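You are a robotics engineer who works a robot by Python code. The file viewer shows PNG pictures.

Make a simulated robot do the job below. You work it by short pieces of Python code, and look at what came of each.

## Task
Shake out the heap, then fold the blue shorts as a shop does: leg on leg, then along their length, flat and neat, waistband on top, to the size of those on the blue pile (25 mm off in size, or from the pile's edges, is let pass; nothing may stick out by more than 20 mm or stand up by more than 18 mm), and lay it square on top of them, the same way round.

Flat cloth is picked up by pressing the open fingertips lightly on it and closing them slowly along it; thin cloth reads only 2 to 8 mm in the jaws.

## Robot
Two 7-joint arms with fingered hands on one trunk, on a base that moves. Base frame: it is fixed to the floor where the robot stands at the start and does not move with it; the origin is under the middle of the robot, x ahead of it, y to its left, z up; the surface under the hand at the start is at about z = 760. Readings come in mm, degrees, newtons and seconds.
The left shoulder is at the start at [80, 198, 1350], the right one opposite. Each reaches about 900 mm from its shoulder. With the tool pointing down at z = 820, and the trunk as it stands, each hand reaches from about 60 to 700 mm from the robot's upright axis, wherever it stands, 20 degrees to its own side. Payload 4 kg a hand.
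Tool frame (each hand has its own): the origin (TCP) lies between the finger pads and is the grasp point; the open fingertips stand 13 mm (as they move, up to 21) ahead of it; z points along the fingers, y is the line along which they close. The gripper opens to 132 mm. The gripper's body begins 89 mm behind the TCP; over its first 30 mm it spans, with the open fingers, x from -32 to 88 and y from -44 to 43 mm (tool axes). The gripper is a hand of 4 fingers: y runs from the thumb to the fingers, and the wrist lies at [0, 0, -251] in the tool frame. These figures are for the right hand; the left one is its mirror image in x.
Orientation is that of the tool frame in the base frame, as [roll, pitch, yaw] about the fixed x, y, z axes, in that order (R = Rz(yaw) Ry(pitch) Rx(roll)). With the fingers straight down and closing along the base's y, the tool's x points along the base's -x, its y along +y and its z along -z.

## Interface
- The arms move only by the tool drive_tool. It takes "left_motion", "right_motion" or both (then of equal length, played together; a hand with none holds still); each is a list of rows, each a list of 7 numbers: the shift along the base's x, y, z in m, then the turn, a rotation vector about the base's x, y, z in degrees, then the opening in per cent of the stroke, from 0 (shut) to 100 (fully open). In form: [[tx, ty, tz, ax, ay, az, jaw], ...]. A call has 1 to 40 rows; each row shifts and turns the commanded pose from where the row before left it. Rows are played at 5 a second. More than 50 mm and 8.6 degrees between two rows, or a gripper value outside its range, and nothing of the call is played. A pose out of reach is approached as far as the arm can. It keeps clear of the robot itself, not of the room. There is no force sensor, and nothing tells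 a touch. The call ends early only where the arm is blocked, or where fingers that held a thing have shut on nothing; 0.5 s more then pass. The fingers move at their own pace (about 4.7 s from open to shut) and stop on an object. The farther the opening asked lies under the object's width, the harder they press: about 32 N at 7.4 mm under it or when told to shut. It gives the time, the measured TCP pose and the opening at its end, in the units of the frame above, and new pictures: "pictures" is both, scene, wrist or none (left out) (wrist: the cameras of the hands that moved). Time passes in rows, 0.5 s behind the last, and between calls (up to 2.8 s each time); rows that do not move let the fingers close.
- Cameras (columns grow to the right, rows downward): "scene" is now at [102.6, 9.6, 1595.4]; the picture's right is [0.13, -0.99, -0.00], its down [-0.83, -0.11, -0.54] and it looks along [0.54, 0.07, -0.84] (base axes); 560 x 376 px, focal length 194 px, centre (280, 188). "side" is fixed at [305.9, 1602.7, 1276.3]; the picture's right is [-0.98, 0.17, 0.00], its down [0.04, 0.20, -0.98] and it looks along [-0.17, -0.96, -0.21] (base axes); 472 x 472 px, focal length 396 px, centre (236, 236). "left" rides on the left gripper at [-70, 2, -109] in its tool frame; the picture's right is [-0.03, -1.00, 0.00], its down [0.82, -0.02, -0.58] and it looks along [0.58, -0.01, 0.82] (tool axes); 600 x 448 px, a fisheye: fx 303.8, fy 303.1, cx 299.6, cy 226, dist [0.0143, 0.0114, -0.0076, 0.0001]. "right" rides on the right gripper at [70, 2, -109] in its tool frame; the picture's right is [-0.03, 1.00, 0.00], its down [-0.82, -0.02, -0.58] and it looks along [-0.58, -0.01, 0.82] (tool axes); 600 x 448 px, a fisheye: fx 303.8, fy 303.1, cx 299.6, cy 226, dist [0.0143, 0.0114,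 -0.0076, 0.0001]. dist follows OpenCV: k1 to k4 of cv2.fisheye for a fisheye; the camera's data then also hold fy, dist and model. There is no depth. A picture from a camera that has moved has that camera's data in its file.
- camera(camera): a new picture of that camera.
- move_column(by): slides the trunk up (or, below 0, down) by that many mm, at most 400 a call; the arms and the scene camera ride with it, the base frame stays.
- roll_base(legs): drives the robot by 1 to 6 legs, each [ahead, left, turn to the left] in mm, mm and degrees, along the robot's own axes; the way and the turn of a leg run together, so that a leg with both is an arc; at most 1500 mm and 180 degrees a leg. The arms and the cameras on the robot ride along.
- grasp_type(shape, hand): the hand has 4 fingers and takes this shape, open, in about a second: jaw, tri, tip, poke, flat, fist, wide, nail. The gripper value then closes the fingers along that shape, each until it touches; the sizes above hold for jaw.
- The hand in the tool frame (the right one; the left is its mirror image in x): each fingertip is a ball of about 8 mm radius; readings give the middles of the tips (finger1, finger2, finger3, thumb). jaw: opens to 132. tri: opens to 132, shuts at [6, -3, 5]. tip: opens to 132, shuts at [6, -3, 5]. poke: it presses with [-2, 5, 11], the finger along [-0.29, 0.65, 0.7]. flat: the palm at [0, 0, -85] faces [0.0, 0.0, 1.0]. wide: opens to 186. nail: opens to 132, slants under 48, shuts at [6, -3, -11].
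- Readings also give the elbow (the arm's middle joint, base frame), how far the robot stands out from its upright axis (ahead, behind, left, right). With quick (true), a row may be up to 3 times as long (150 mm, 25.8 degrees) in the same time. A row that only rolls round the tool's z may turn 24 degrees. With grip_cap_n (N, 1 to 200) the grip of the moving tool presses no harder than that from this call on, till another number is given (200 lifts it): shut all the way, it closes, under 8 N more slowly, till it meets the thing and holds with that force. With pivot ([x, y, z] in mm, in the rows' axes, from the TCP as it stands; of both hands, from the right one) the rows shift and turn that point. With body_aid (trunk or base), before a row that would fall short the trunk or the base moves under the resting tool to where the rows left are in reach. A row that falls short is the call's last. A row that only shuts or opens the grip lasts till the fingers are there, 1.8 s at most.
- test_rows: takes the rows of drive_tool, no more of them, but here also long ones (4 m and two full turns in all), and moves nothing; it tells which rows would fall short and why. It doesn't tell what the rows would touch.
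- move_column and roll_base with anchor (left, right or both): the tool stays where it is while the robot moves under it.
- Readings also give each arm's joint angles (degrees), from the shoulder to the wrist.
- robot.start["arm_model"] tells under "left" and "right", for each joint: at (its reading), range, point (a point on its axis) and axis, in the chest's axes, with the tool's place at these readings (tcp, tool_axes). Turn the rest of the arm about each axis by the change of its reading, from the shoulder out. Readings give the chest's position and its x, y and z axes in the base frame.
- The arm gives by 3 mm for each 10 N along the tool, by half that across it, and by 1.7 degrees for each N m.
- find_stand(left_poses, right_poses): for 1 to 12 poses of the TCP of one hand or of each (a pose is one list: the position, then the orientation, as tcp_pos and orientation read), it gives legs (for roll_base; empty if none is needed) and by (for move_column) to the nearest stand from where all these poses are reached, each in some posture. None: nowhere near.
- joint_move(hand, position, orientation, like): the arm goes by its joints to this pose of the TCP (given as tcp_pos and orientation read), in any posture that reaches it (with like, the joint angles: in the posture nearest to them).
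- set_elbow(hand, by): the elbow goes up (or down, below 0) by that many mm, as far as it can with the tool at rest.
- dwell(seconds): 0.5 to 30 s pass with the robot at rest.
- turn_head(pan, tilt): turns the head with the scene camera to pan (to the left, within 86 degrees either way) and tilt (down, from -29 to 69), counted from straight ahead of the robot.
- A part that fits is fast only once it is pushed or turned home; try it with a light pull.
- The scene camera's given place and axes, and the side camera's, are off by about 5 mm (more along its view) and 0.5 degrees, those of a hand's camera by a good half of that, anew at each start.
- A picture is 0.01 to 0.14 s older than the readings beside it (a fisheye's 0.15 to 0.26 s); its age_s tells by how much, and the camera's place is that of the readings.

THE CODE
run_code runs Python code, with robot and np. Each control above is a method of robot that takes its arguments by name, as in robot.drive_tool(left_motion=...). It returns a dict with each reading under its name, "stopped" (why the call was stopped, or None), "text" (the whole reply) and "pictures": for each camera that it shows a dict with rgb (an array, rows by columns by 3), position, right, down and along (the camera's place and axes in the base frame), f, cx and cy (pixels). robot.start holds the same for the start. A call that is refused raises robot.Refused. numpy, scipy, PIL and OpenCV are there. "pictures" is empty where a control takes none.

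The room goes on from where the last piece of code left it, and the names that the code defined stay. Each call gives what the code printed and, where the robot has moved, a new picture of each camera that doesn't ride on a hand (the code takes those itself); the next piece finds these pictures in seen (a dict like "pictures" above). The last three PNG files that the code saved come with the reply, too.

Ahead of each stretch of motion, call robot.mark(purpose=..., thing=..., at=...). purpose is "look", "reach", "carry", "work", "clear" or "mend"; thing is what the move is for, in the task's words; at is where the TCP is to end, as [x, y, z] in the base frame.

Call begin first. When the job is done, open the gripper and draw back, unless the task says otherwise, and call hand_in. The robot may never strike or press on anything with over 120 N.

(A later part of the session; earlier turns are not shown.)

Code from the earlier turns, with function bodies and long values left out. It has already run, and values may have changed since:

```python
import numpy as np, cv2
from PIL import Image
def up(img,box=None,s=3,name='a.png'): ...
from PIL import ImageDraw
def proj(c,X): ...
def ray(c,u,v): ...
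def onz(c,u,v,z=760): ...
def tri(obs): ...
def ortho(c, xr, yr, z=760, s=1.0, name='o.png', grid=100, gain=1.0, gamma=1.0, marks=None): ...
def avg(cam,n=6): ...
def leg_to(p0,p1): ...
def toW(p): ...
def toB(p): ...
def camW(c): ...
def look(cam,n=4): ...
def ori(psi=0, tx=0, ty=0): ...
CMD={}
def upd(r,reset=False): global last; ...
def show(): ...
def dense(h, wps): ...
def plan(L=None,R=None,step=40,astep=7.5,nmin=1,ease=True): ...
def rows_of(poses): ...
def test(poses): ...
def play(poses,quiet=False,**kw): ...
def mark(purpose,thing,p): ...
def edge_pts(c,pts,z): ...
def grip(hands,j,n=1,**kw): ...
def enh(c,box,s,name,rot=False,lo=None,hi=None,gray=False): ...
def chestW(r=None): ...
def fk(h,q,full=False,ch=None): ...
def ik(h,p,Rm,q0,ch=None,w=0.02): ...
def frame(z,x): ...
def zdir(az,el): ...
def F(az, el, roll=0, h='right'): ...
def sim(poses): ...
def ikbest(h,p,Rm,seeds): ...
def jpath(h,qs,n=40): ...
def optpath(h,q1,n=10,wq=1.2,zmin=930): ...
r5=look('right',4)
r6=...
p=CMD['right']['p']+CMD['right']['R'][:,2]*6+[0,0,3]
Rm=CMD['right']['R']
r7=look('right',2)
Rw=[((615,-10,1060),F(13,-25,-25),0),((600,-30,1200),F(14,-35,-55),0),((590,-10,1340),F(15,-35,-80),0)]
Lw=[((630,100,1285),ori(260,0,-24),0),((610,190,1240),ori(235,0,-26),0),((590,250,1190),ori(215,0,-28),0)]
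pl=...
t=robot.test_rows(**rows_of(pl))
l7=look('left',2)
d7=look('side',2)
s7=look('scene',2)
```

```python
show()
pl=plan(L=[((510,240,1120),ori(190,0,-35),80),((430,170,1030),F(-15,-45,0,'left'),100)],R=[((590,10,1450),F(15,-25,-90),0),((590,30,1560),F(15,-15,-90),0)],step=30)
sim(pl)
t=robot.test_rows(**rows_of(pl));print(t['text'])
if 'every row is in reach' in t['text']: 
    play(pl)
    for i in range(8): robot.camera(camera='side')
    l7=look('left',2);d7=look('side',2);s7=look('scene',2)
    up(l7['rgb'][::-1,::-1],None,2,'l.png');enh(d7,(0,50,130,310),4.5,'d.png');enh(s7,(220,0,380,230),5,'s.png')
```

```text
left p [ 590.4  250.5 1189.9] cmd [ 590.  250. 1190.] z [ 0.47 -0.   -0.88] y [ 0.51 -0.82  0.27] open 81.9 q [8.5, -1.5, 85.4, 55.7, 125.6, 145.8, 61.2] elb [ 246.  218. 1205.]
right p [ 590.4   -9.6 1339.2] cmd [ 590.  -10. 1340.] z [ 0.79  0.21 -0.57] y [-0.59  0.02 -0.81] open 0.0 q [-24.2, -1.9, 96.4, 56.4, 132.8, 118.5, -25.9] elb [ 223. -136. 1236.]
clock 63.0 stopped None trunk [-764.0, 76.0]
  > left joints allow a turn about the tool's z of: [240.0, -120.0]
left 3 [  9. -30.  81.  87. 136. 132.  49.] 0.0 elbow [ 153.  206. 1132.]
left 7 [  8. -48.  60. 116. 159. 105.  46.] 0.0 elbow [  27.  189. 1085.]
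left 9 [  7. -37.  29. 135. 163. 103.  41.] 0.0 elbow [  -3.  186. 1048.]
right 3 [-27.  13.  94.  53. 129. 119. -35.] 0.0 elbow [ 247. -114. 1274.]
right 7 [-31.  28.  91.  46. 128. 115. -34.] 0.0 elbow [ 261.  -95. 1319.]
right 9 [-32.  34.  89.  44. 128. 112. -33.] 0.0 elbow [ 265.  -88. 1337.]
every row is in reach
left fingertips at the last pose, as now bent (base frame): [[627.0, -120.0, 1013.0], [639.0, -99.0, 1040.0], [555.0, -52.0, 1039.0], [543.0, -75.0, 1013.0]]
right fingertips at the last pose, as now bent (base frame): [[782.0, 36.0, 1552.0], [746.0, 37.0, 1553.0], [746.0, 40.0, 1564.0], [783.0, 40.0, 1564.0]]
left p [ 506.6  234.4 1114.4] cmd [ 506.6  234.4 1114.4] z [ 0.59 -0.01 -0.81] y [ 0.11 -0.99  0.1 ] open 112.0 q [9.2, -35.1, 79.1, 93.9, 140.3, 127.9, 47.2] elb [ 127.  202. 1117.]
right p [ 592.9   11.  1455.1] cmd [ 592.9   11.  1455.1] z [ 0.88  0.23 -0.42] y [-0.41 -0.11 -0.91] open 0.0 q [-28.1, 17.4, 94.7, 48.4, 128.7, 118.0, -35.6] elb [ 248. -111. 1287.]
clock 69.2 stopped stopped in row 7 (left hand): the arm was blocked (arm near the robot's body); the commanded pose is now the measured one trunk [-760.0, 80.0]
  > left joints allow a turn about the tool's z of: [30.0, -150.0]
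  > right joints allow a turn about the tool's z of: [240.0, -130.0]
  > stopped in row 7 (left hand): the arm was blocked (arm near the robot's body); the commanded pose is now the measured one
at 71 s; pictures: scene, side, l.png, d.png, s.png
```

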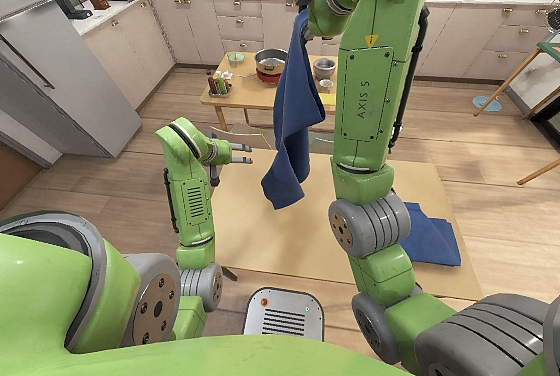

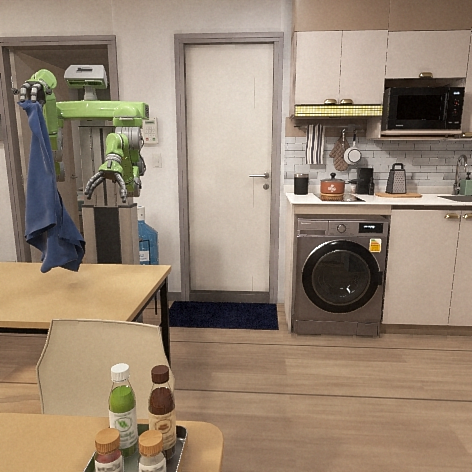

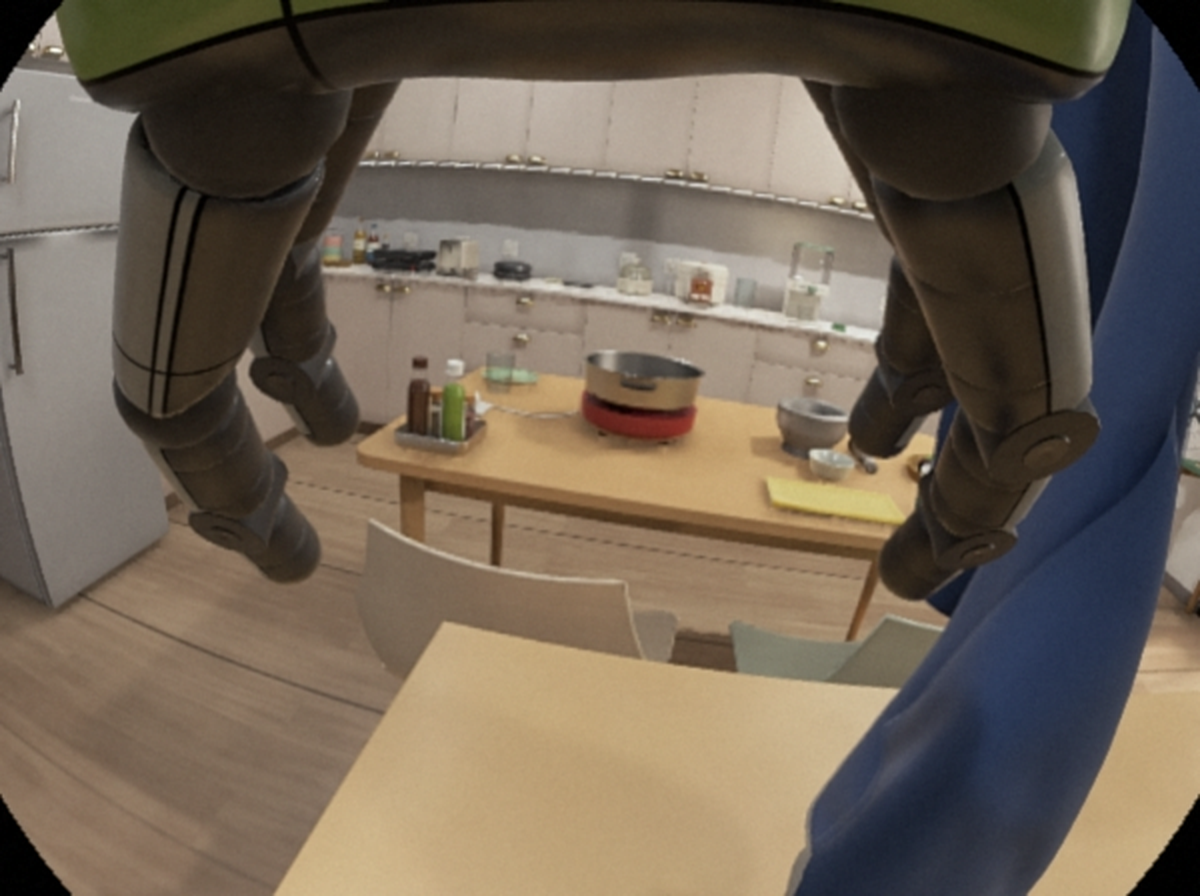

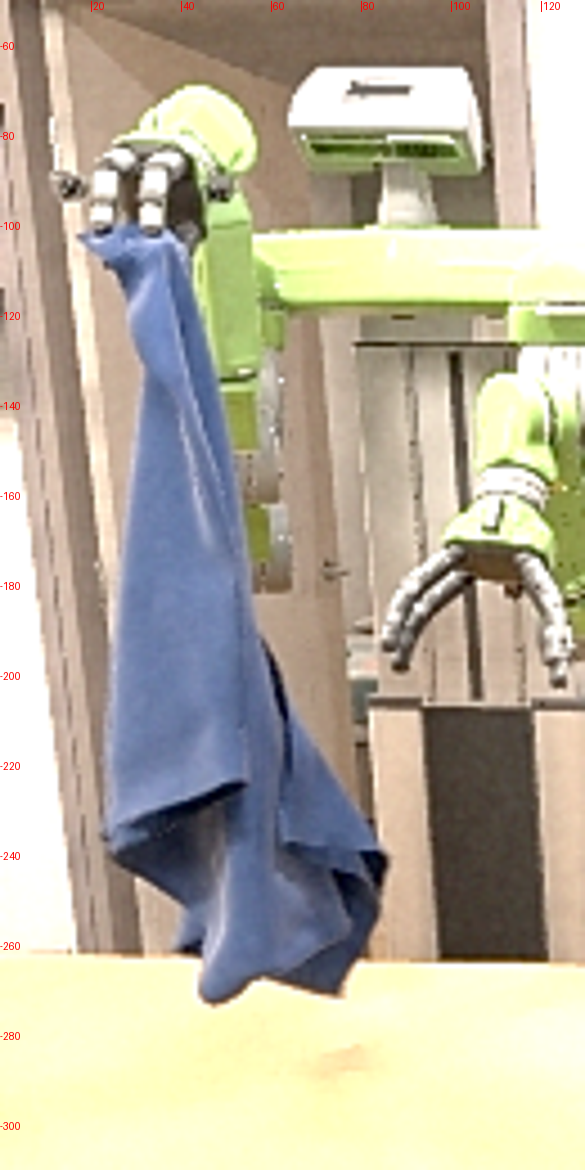

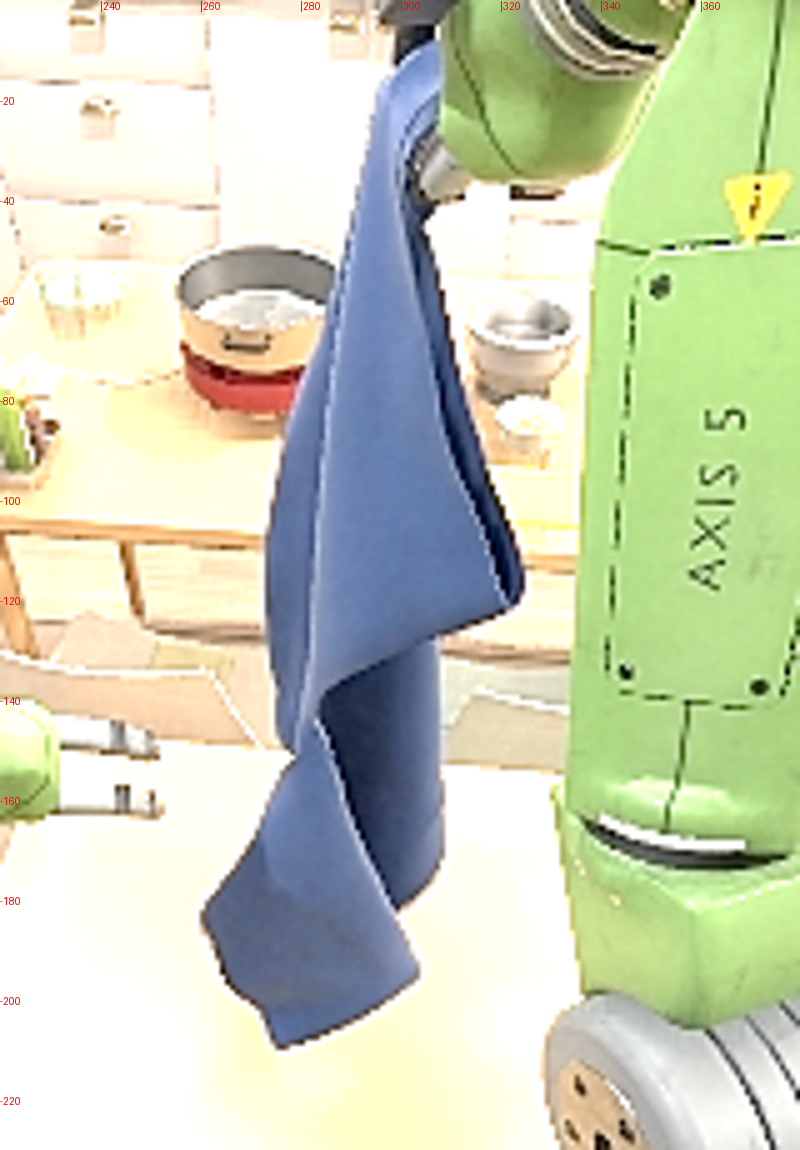

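```python
d7=look('side',10);s7=look('scene',10)
enh(d7,(10,180,100,285),11,'d.png');enh(s7,(250,105,335,220),9,'s.png')
print('inner hem corner',onz(s7,322,120,1220))
print('other leg outer corner',tri([(s7,275,209.5),(d7,75,271)]))
print('other leg inner corner',tri([(s7,303.5,194),(d7,38,261)]))
print('left tip',tri([(s7,260,183),(d7,86,240)]))
for u,v in((47,272),(23,237),(53,223)):
    d=ray(d7,u,v); print((u,v),[ (d7['position']+d*(x-d7['position'][0])/d[0]).round() for x in (600,650,700)])
```

```text
inner hem corner [ 600.61357289  -56.93244299 1220.        ]
other leg outer corner (array([494.92227211,  82.64966405, 798.03151169]), [np.float64(3.581818867863843), np.float64(3.581818867863754)])
other leg inner corner (array([555.80259551, -36.04474522, 856.64001103]), [np.float64(5.975360810526338), np.float64(5.975360810526307)])
left tip (array([535.64803262, 152.66153205, 938.42455482]), [np.float64(8.95871271231246), np.float64(8.958712712312508)])
(47, 272) [array([600.,  28., 825.]), array([650.,  57., 841.]), array([700.,  86., 857.])]
(23, 237) [array([600., -51., 961.]), array([650., -20., 973.]), array([700.,  12., 984.])]
(53, 223) [array([ 600.,   71., 1017.]), array([ 650.,   99., 1026.]), array([ 700.,  126., 1035.])]
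at 76 s; pictures: d.png, s.png
```

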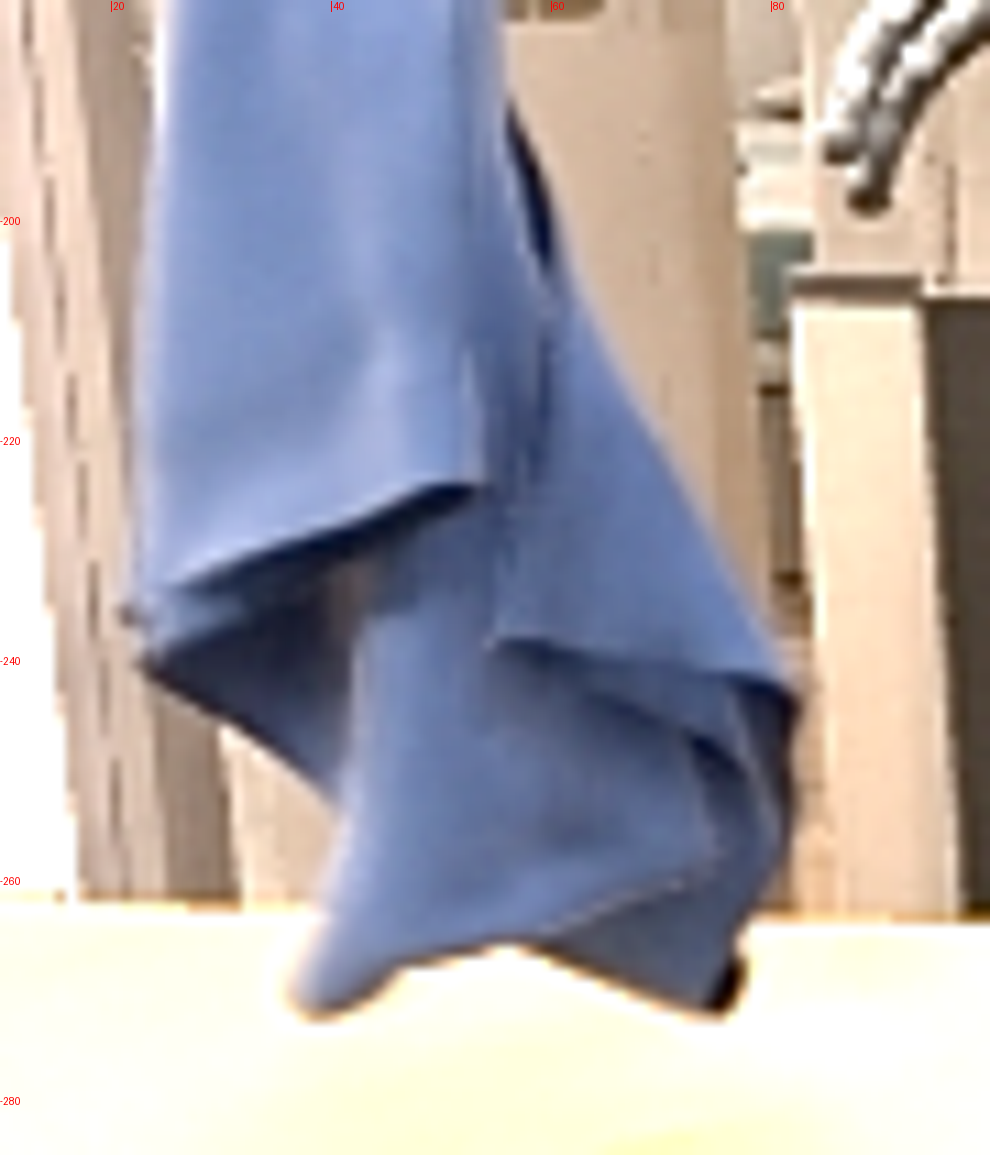

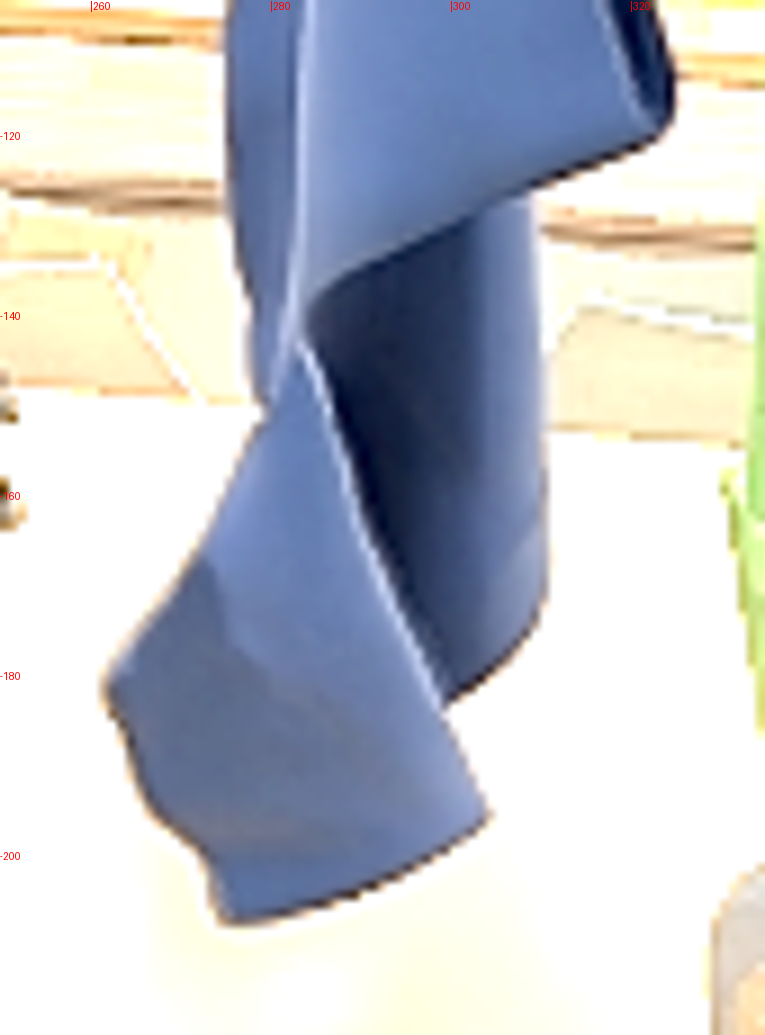

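```python
def epi(src,pts,dst,box,s,name,zs=np.arange(760,1420,20),rot=False):
    im=Image.fromarray((255*(dst['rgb']/255.)**.7).astype(np.uint8)).crop(box); im=im.resize((int(im.width*s),int(im.height*s)),Image.BICUBIC); d=ImageDraw.Draw(im)
    cols=['red','yellow','lime','cyan','magenta','orange','white']
    for k,(u,v) in enumerate(pts):
        for z in zs:
            a=(proj(dst,onz(src,u,v,z))-box[:2])*s
            d.ellipse([a[0]-1.5,a[1]-1.5,a[0]+1.5,a[1]+1.5],fill=cols[k%7])
            if z%100==0: d.text((a[0]+3,a[1]),str(z),fill=cols[k%7])
    im.save(name)
pts=[(323,120),(283,140),(303.5,195),(275,208),(261,181),(310,172)]
r7=look('right',3);l7=look('left',3)
epi(s7,pts,d7,(0,90,120,290),6,'d.png');epi(s7,pts,r7,(0,0,600,448),2,'r.png');epi(s7,pts,l7,(0,0,600,448),2,'l.png')
```

```text
at 78 s; pictures: d.png, r.png, l.png
```

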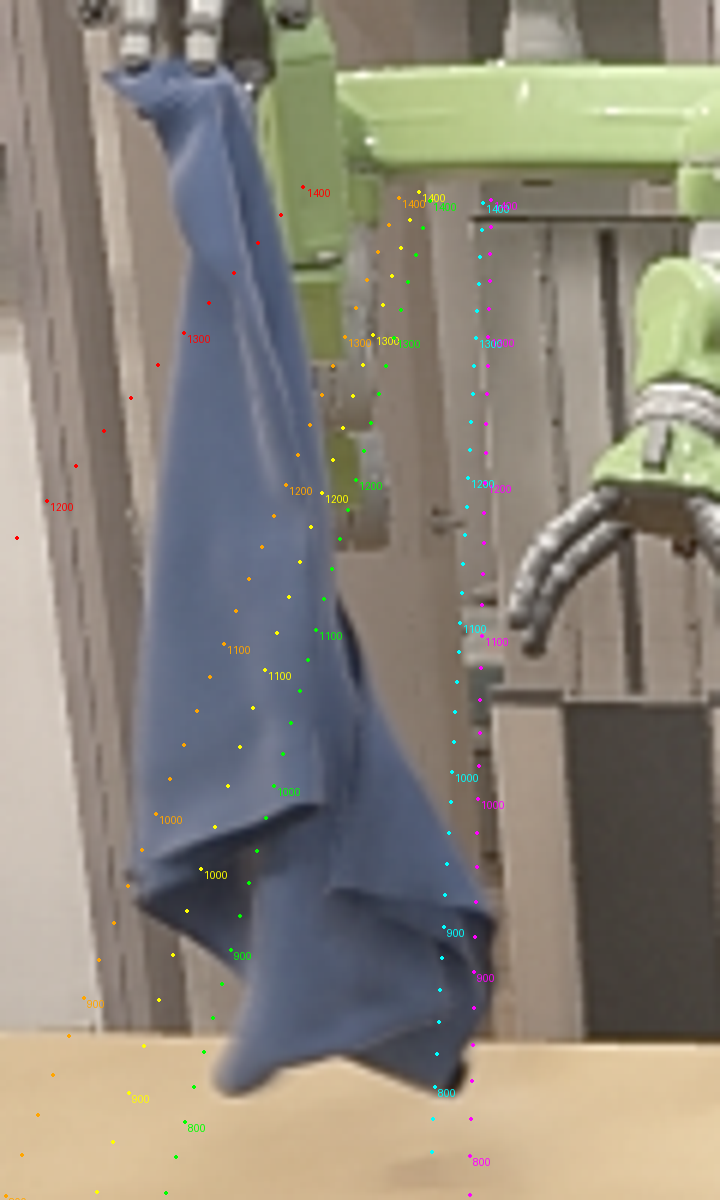

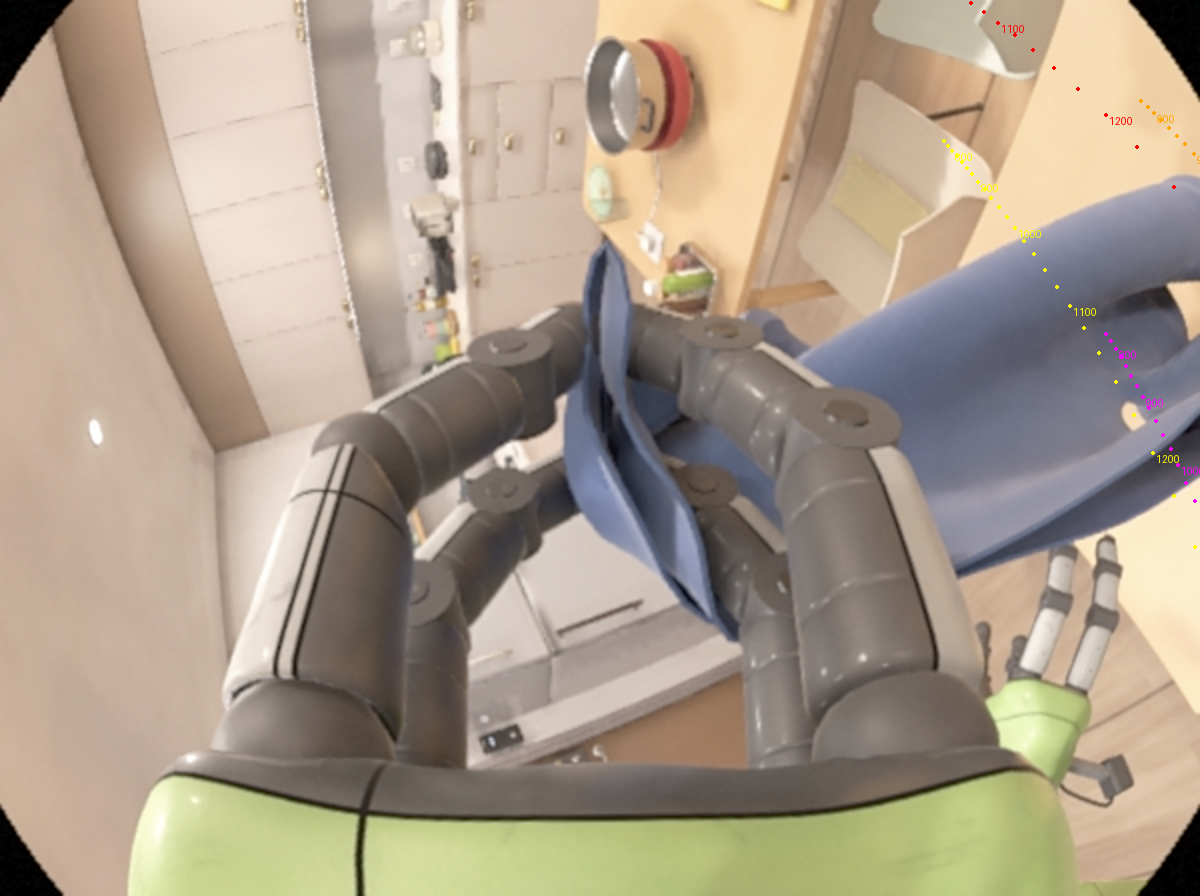

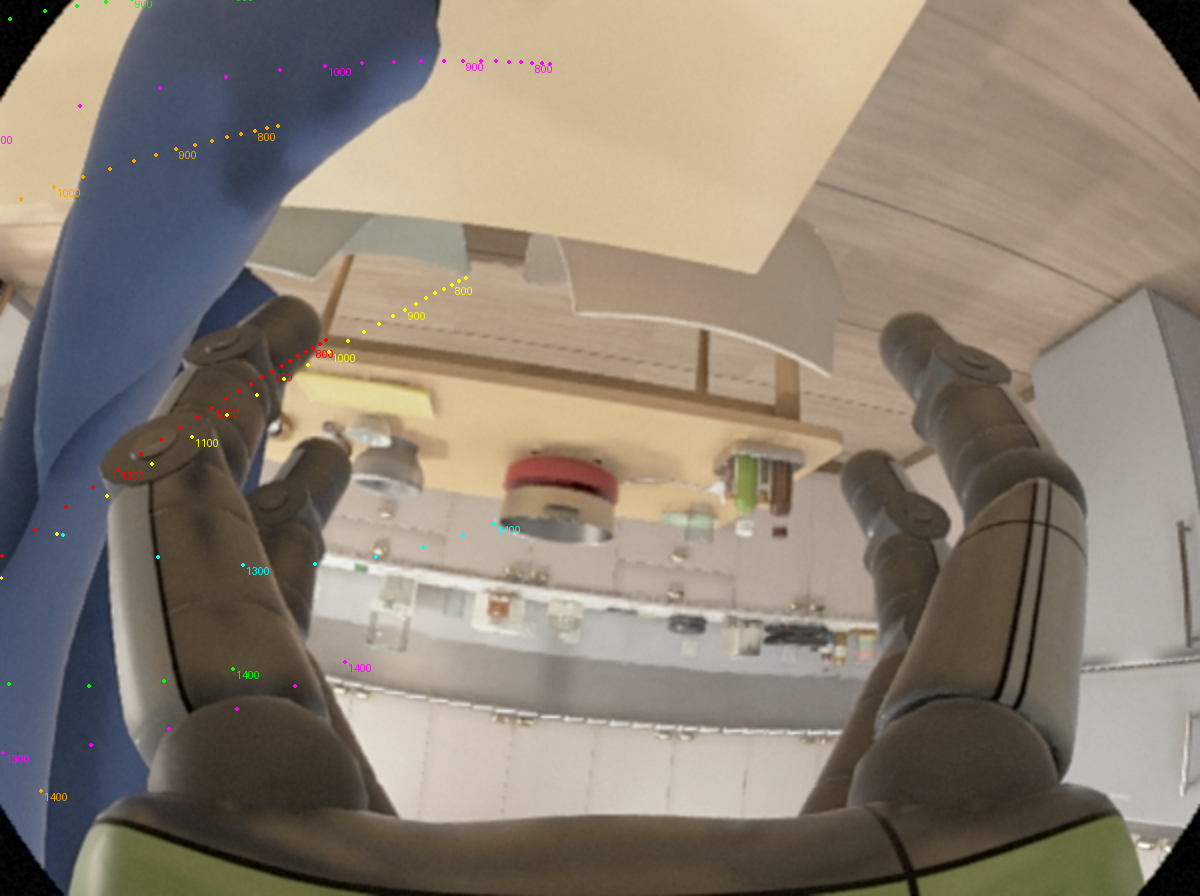

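```python
print(tri([(l7,124,134),(d7,53,224)]),tri([(l7,140,147),(d7,53,224)]),tri([(r7,377,156),(d7,53,224)]))
enh(l7,(0,90,180,330),4.5,'l.png',rot=True)
qL=last['left_joint angles']
for p in [(680,240,1070),(690,120,1050)]:
  for az,el in ((-100,-60),(-90,-55),(-90,-45),(-75,-45),(-60,-40),(-60,-25),(-45,-20),(-45,0)):
    q,e=ikbest('left',p,F(az,el,0,'left'),[qL,[20,20,50,50,150,130,0]]); print(p,az,el,q.round(),round(e,1))
```

```text
(array([ 609.1819928 ,   73.56817501, 1017.30286204]), [np.float64(3.5381214475251457), np.float64(3.5381214475252936)]) (array([ 627.9451138 ,   84.62400322, 1019.88776596]), [np.float64(2.382313250128998), np.float64(2.382313250129253)]) (array([ 934.67018206,  275.54491686, 1081.64717029]), [np.float64(18.34846104015936), np.float64(18.348461040159354)])
(680, 240, 1070) -100 -60 [ 16.  74.   2.  19. 157. 136. -71.] 0.1
(680, 240, 1070) -90 -55 [ 18.  61.  16.  23. 163. 137. -61.] 0.1
(680, 240, 1070) -90 -45 [ 21.  69. -12.  46. 163. 149. -67.] 17.0
(680, 240, 1070) -75 -45 [ 21.  59. -12.  68. 163. 150. -49.] 28.4
(680, 240, 1070) -60 -40 [ 21.  51. -12.  86. 163. 149. -30.] 61.4
(680, 240, 1070) -60 -25 [ 27.  51. -12.  85. 163. 162. -44.] 122.0
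(680, 240, 1070) -45 -20 [ 18.  40. -12. 112. 163. 138.  -0.] 152.6
(680, 240, 1070) -45 0 [  2.  23. -12. 129. 163.  96.  44.] 236.8
(690, 120, 1050) -100 -60 [  5.  64.  11.  23. 163. 130. -56.] 0.1
(690, 120, 1050) -90 -55 [  7.  64. -12.  56. 163. 139. -48.] 5.7
(690, 120, 1050) -90 -45 [  9.  61. -12.  61. 163. 147. -53.] 39.4
(690, 120, 1050) -75 -45 [  8.  54. -12.  78. 163. 144. -33.] 50.3
(690, 120, 1050) -60 -40 [  6.  46. -12.  95. 163. 136. -10.] 74.3
(690, 120, 1050) -60 -25 [  8.  44. -12. 102. 163. 141. -10.] 141.5
(690, 120, 1050) -45 -20 [ -3.  30. -12. 118. 163. 107.  31.] 140.9
(690, 120, 1050) -45 0 [ 12.  -7.  76.   3. 125. -67. 171.] 29.2
at 78 s; pictures: l.png
```

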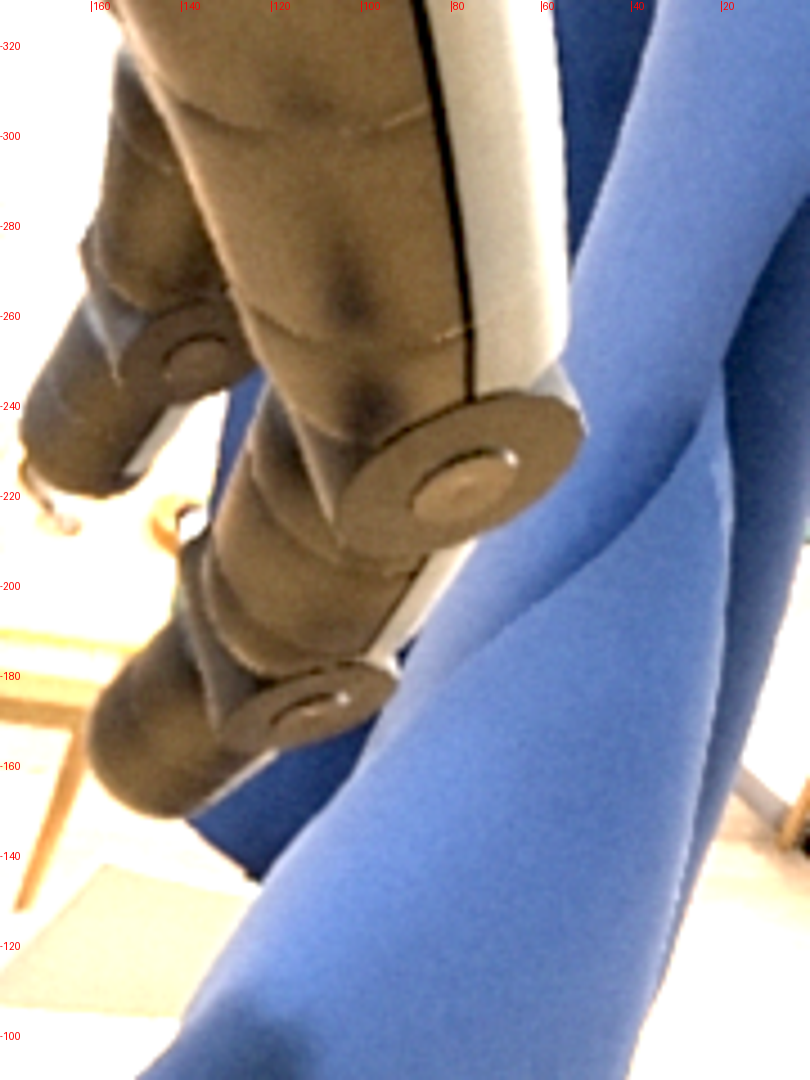

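```python
pT=np.array([662,190,1050.]);RT=F(-102,-62,0,'left')
pl=plan(L=[((600,240,1085),ori(135,-12,-18),70),(pT,RT,55)])
sim(pl)
t=robot.test_rows(**rows_of(pl));print(t['text'])
if 'every row is in reach' in t['text']: 
    mark('reach','waistband corner of the shorts',(640,85,1040))
    play(pl)
    l8=look('left',4);d8=look('side',3)
    up(l8['rgb'][::-1,::-1],None,2,'l.png');enh(d8,(10,160,120,285),9,'d.png')
```

```text
left 3 [ 13. -21.  82.  70. 146. 132.  18.] 0.0 elbow [ 186.  218. 1144.]
left 7 [ 13.   2.  78.  43. 146. 136. -13.] 0.0 elbow [ 257.  234. 1187.]
left 11 [ 13.  23.  64.  24. 154. 136. -42.] 0.0 elbow [ 314.  247. 1222.]
left 15 [ 11.  54.  33.   8. 158. 133. -66.] 0.0 elbow [ 384.  250. 1279.]
every row is in reach
left fingertips at the last pose, as now bent (base frame): [[584.0, 84.0, 1038.0], [612.0, 70.0, 1055.0], [671.0, 192.0, 1055.0], [641.0, 206.0, 1037.0]]
left p [ 661.5  189.4 1049.9] cmd [ 662.  190. 1050.] z [-0.1  -0.46 -0.88] y [-0.98  0.21 -0.  ] open 72.4 q [10.9, 52.9, 35.3, 7.4, 158.0, 133.1, -66.3] elb [ 379.  250. 1280.]
right p [ 591.    11.7 1456. ] cmd [ 592.9   11.  1455.1] z [ 0.88  0.23 -0.42] y [-0.41 -0.11 -0.91] open 0.0 q [-28.4, 17.1, 95.2, 48.5, 128.2, 118.3, -35.8] elb [ 247. -111. 1287.]
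clock 82.2 stopped None trunk [-760.0, 80.0]
  > left joints allow a turn about the tool's z of: [100.0, -250.0]
at 83 s; pictures: scene, side, l.png, d.png
```

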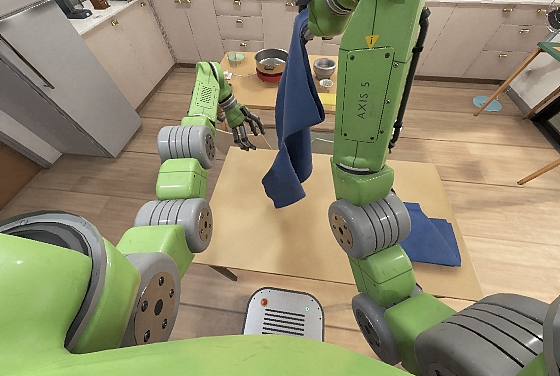

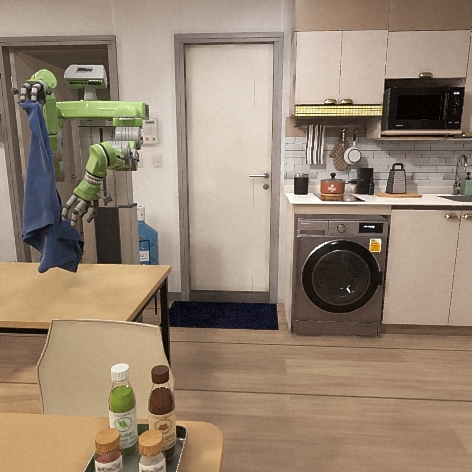

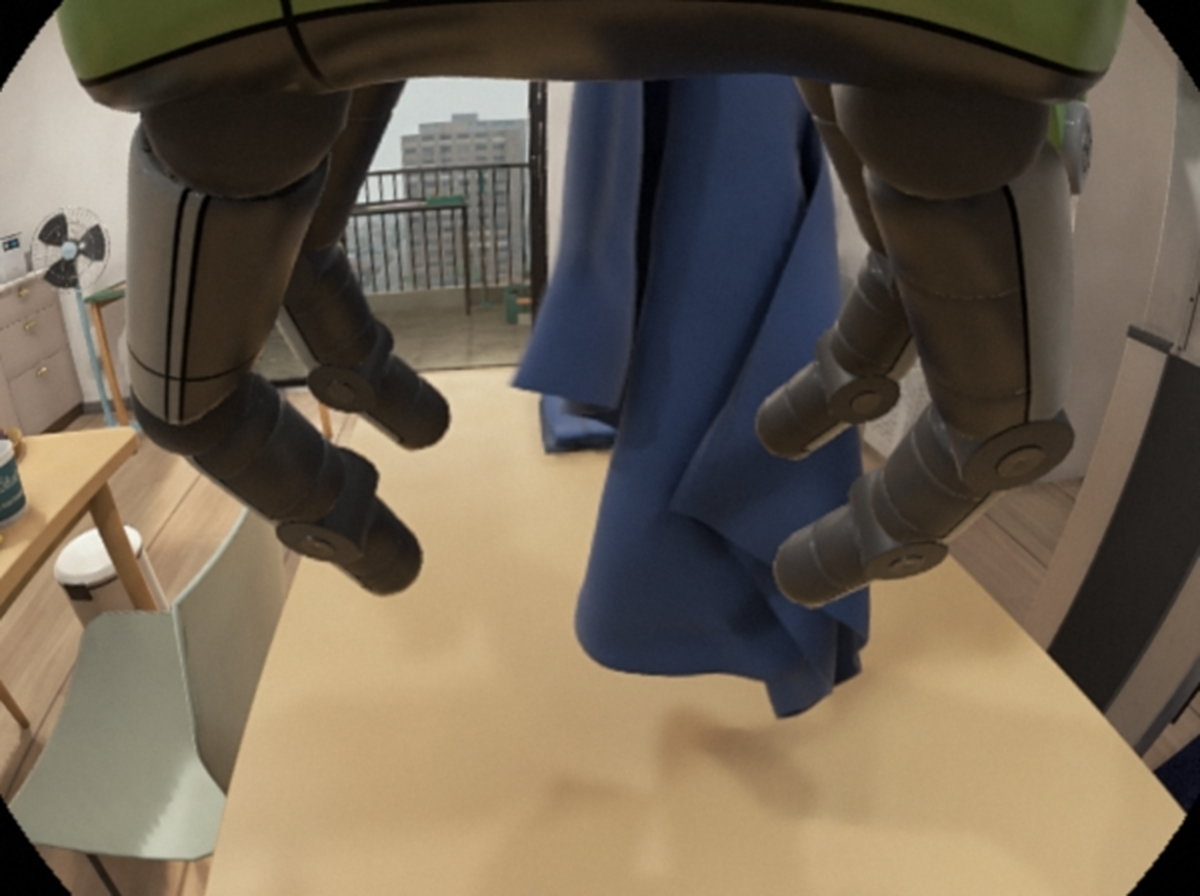

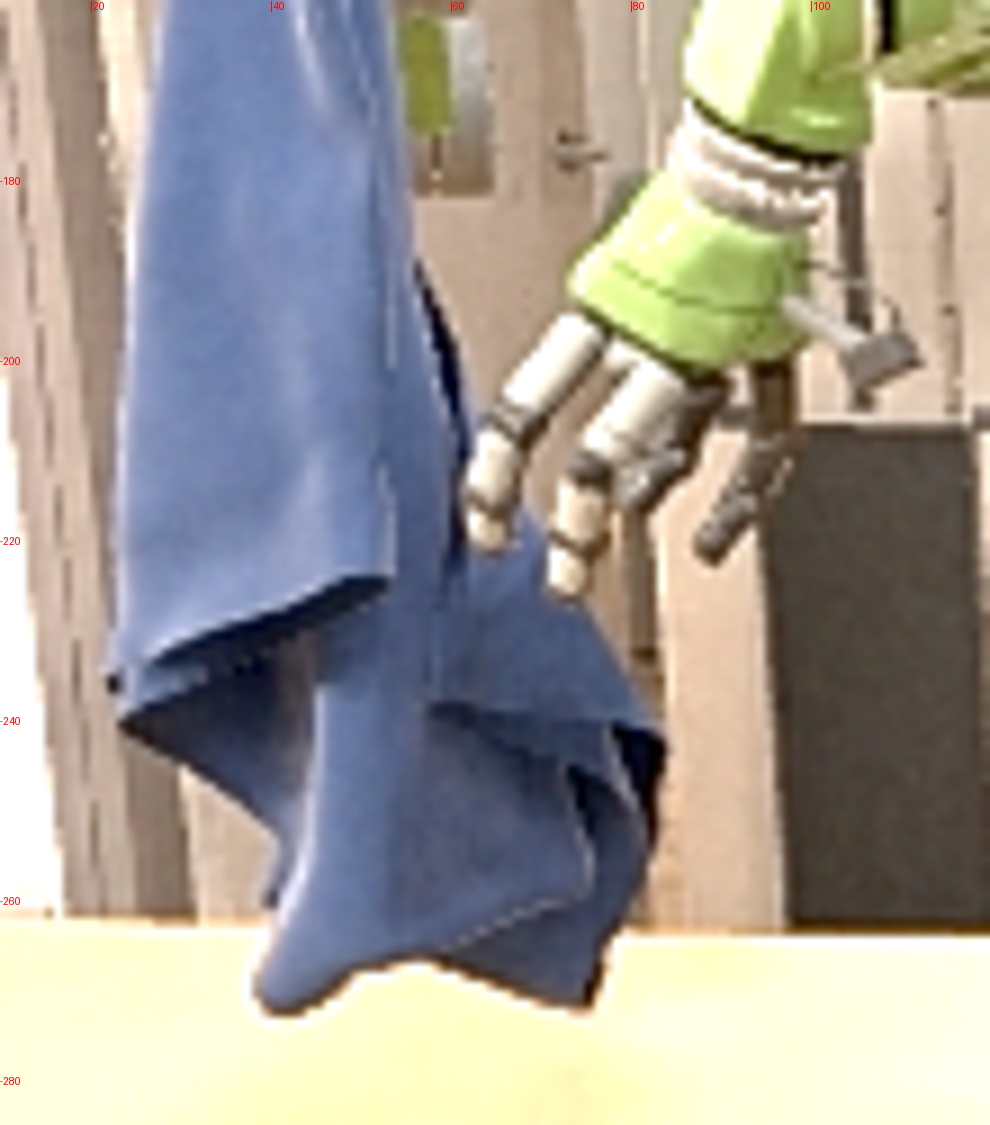

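```python
l8=look('left',6);d8=look('side',4)
enh(l8,(220,190,380,415),5.3,'l.png',rot=True)
print(tri([(l8,343,255),(d8,53,224)]),tri([(l8,292,243),(d8,53,224)]),tri([(l8,343,255),(d8,22,236)]),tri([(l8,343,255),(l7,140,147)]))
pts=[(53,224),(22,236),(23,240),(41,273),(57,238)]
im=Image.fromarray((255*(l8['rgb']/255.)**.7).astype(np.uint8)).resize((1200,896),Image.BICUBIC);d=ImageDraw.Draw(im)
for (u,v),col in zip(pts,['red','yellow','lime','cyan','magenta']):
    dd=ray(d8,u,v)
    for x in range(520,760,20):
        a=proj(l8,d8['position']+dd*(x-d8['position'][0])/dd[0])*2
        d.ellipse([a[0]-2,a[1]-2,a[0]+2,a[1]+2],fill=col)
        if x%100==0:d.text((a[0],a[1]+4),str(x),fill=col)
im.save('l2.png')
```

```text
(array([ 674.13601699,  109.20713917, 1032.72631151]), [np.float64(6.522294142211277), np.float64(6.522294142211176)]) (array([ 634.82398914,   89.79066503, 1019.59755152]), [np.float64(0.3348082257125277), np.float64(0.3348082257126558)]) (array([669.5926429 , -12.65296203, 986.51303477]), [np.float64(6.326214316283978), np.float64(6.326214316283983)]) (array([ 669.03987398,   57.99887339, 1009.47425709]), [np.float64(10.542006822515859), np.float64(10.542006822515532)])
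at 83 s; pictures: l.png, l2.png
```

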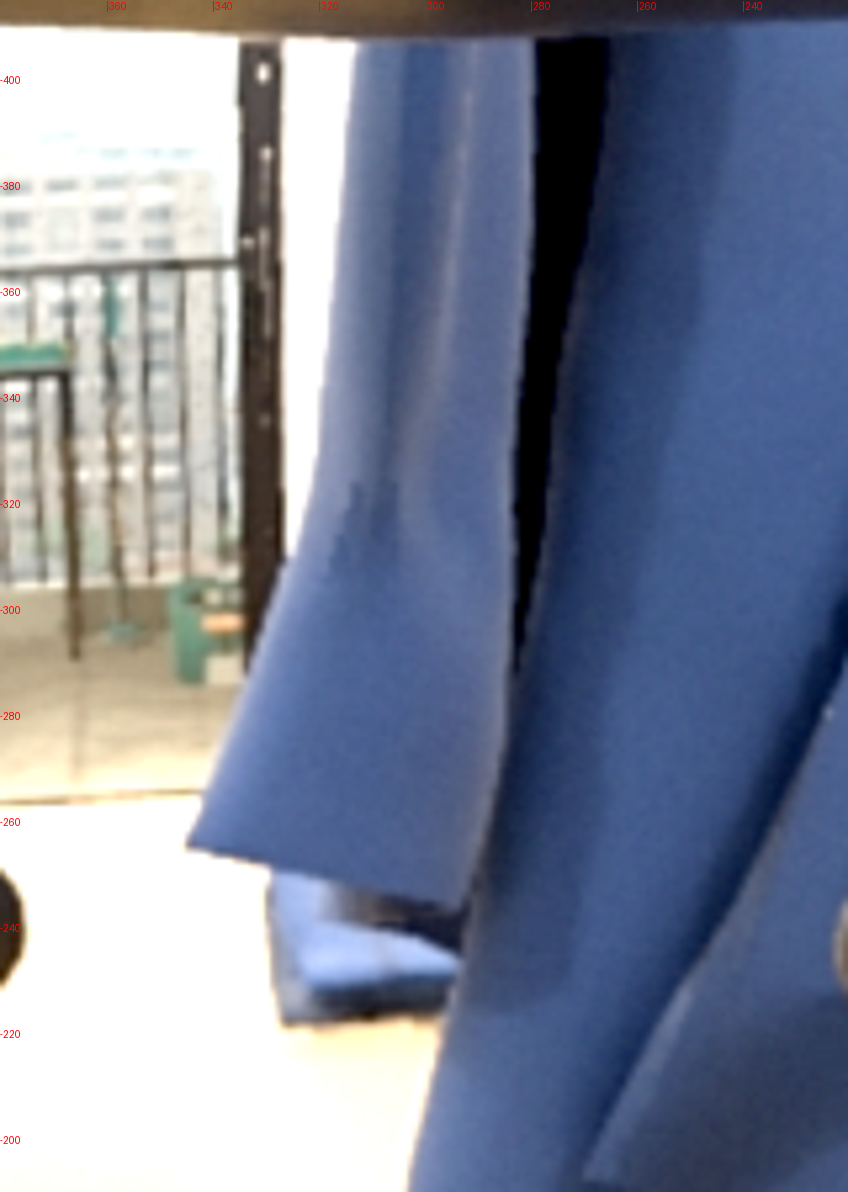

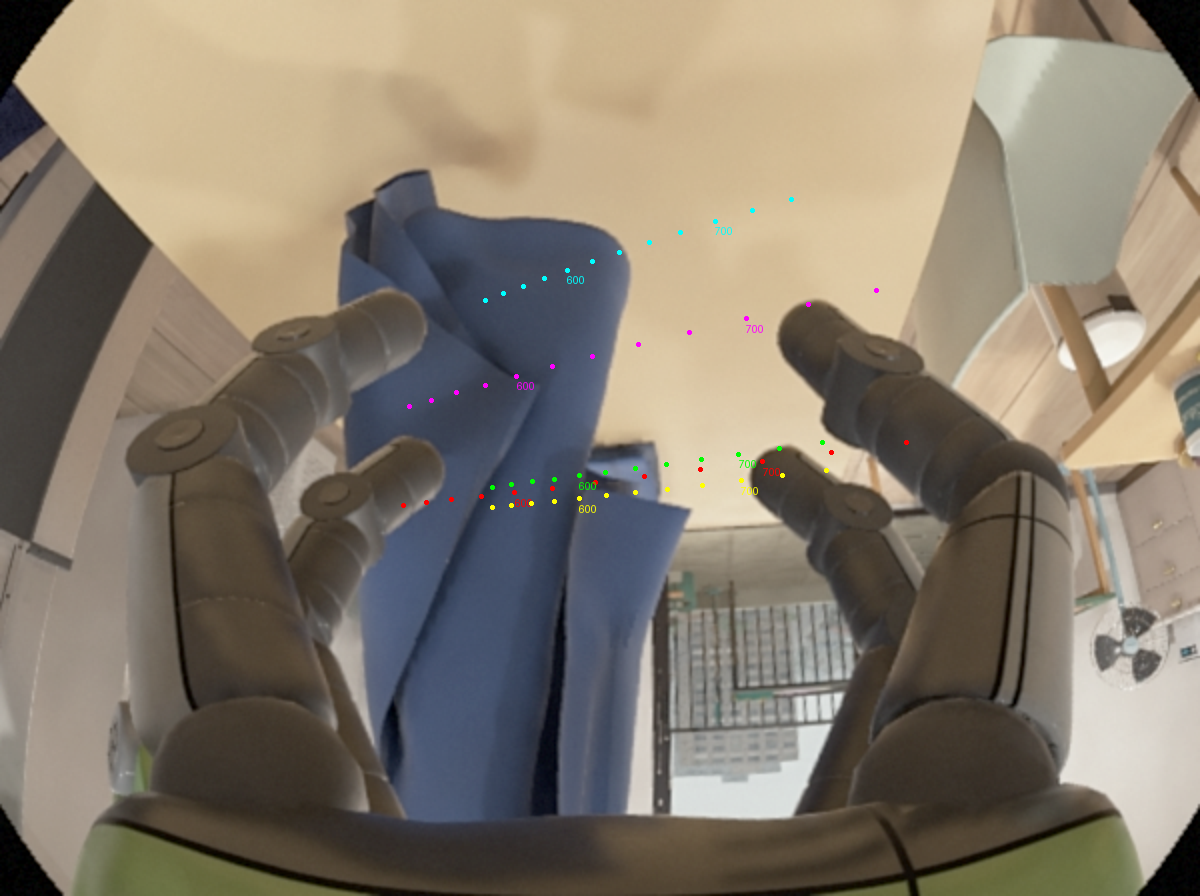

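```python
RT=F(-101,-63,0,'left');pT=np.array([649,73,1038.])-RT@[18,0,5];print(pT)
pl=plan(L=[(pT,RT,55)],step=25)
t=robot.test_rows(**rows_of(pl));print(t['text'])
if 'every row is in reach' in t['text']: 
    play(pl)
    l9=look('left',2);d9=look('side',2)
    up(l9['rgb'][::-1,::-1],None,2,'l.png');enh(d9,(10,160,120,285),9,'d.png')
    print(tri([(l8,343,255),(l9,343,255)]))
```

```text
[ 652.49334443   90.97169912 1034.28320363]
every row is in reach
left fingertips at the last pose, as now bent (base frame): [[688.0, 72.0, 1022.0], [717.0, 59.0, 1039.0], [754.0, 139.0, 1039.0], [724.0, 153.0, 1022.0]]
left p [ 651.1   89.6 1035. ] cmd [ 652.5   91.  1034.3] z [-0.09 -0.45 -0.89] y [-0.98  0.19 -0.  ] open 72.4 q [1.1, 40.9, 43.3, 16.0, 159.6, 131.3, -53.6] elb [ 362.  198. 1242.]
right p [ 590.8   11.4 1456.1] cmd [ 592.9   11.  1455.1] z [ 0.88  0.23 -0.42] y [-0.41 -0.11 -0.91] open 0.0 q [-28.4, 17.1, 95.2, 48.6, 128.2, 118.3, -35.8] elb [ 247. -111. 1287.]
clock 85.2 stopped None trunk [-760.0, 80.0]
  > left joints allow a turn about the tool's z of: [120.0, -230.0]
(array([ 647.11071689, -715.3877835 ,  728.87406346]), [np.float64(4.652115938754721), np.float64(4.652115938754993)])
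at 85 s; pictures: scene, side, l.png, d.png
```

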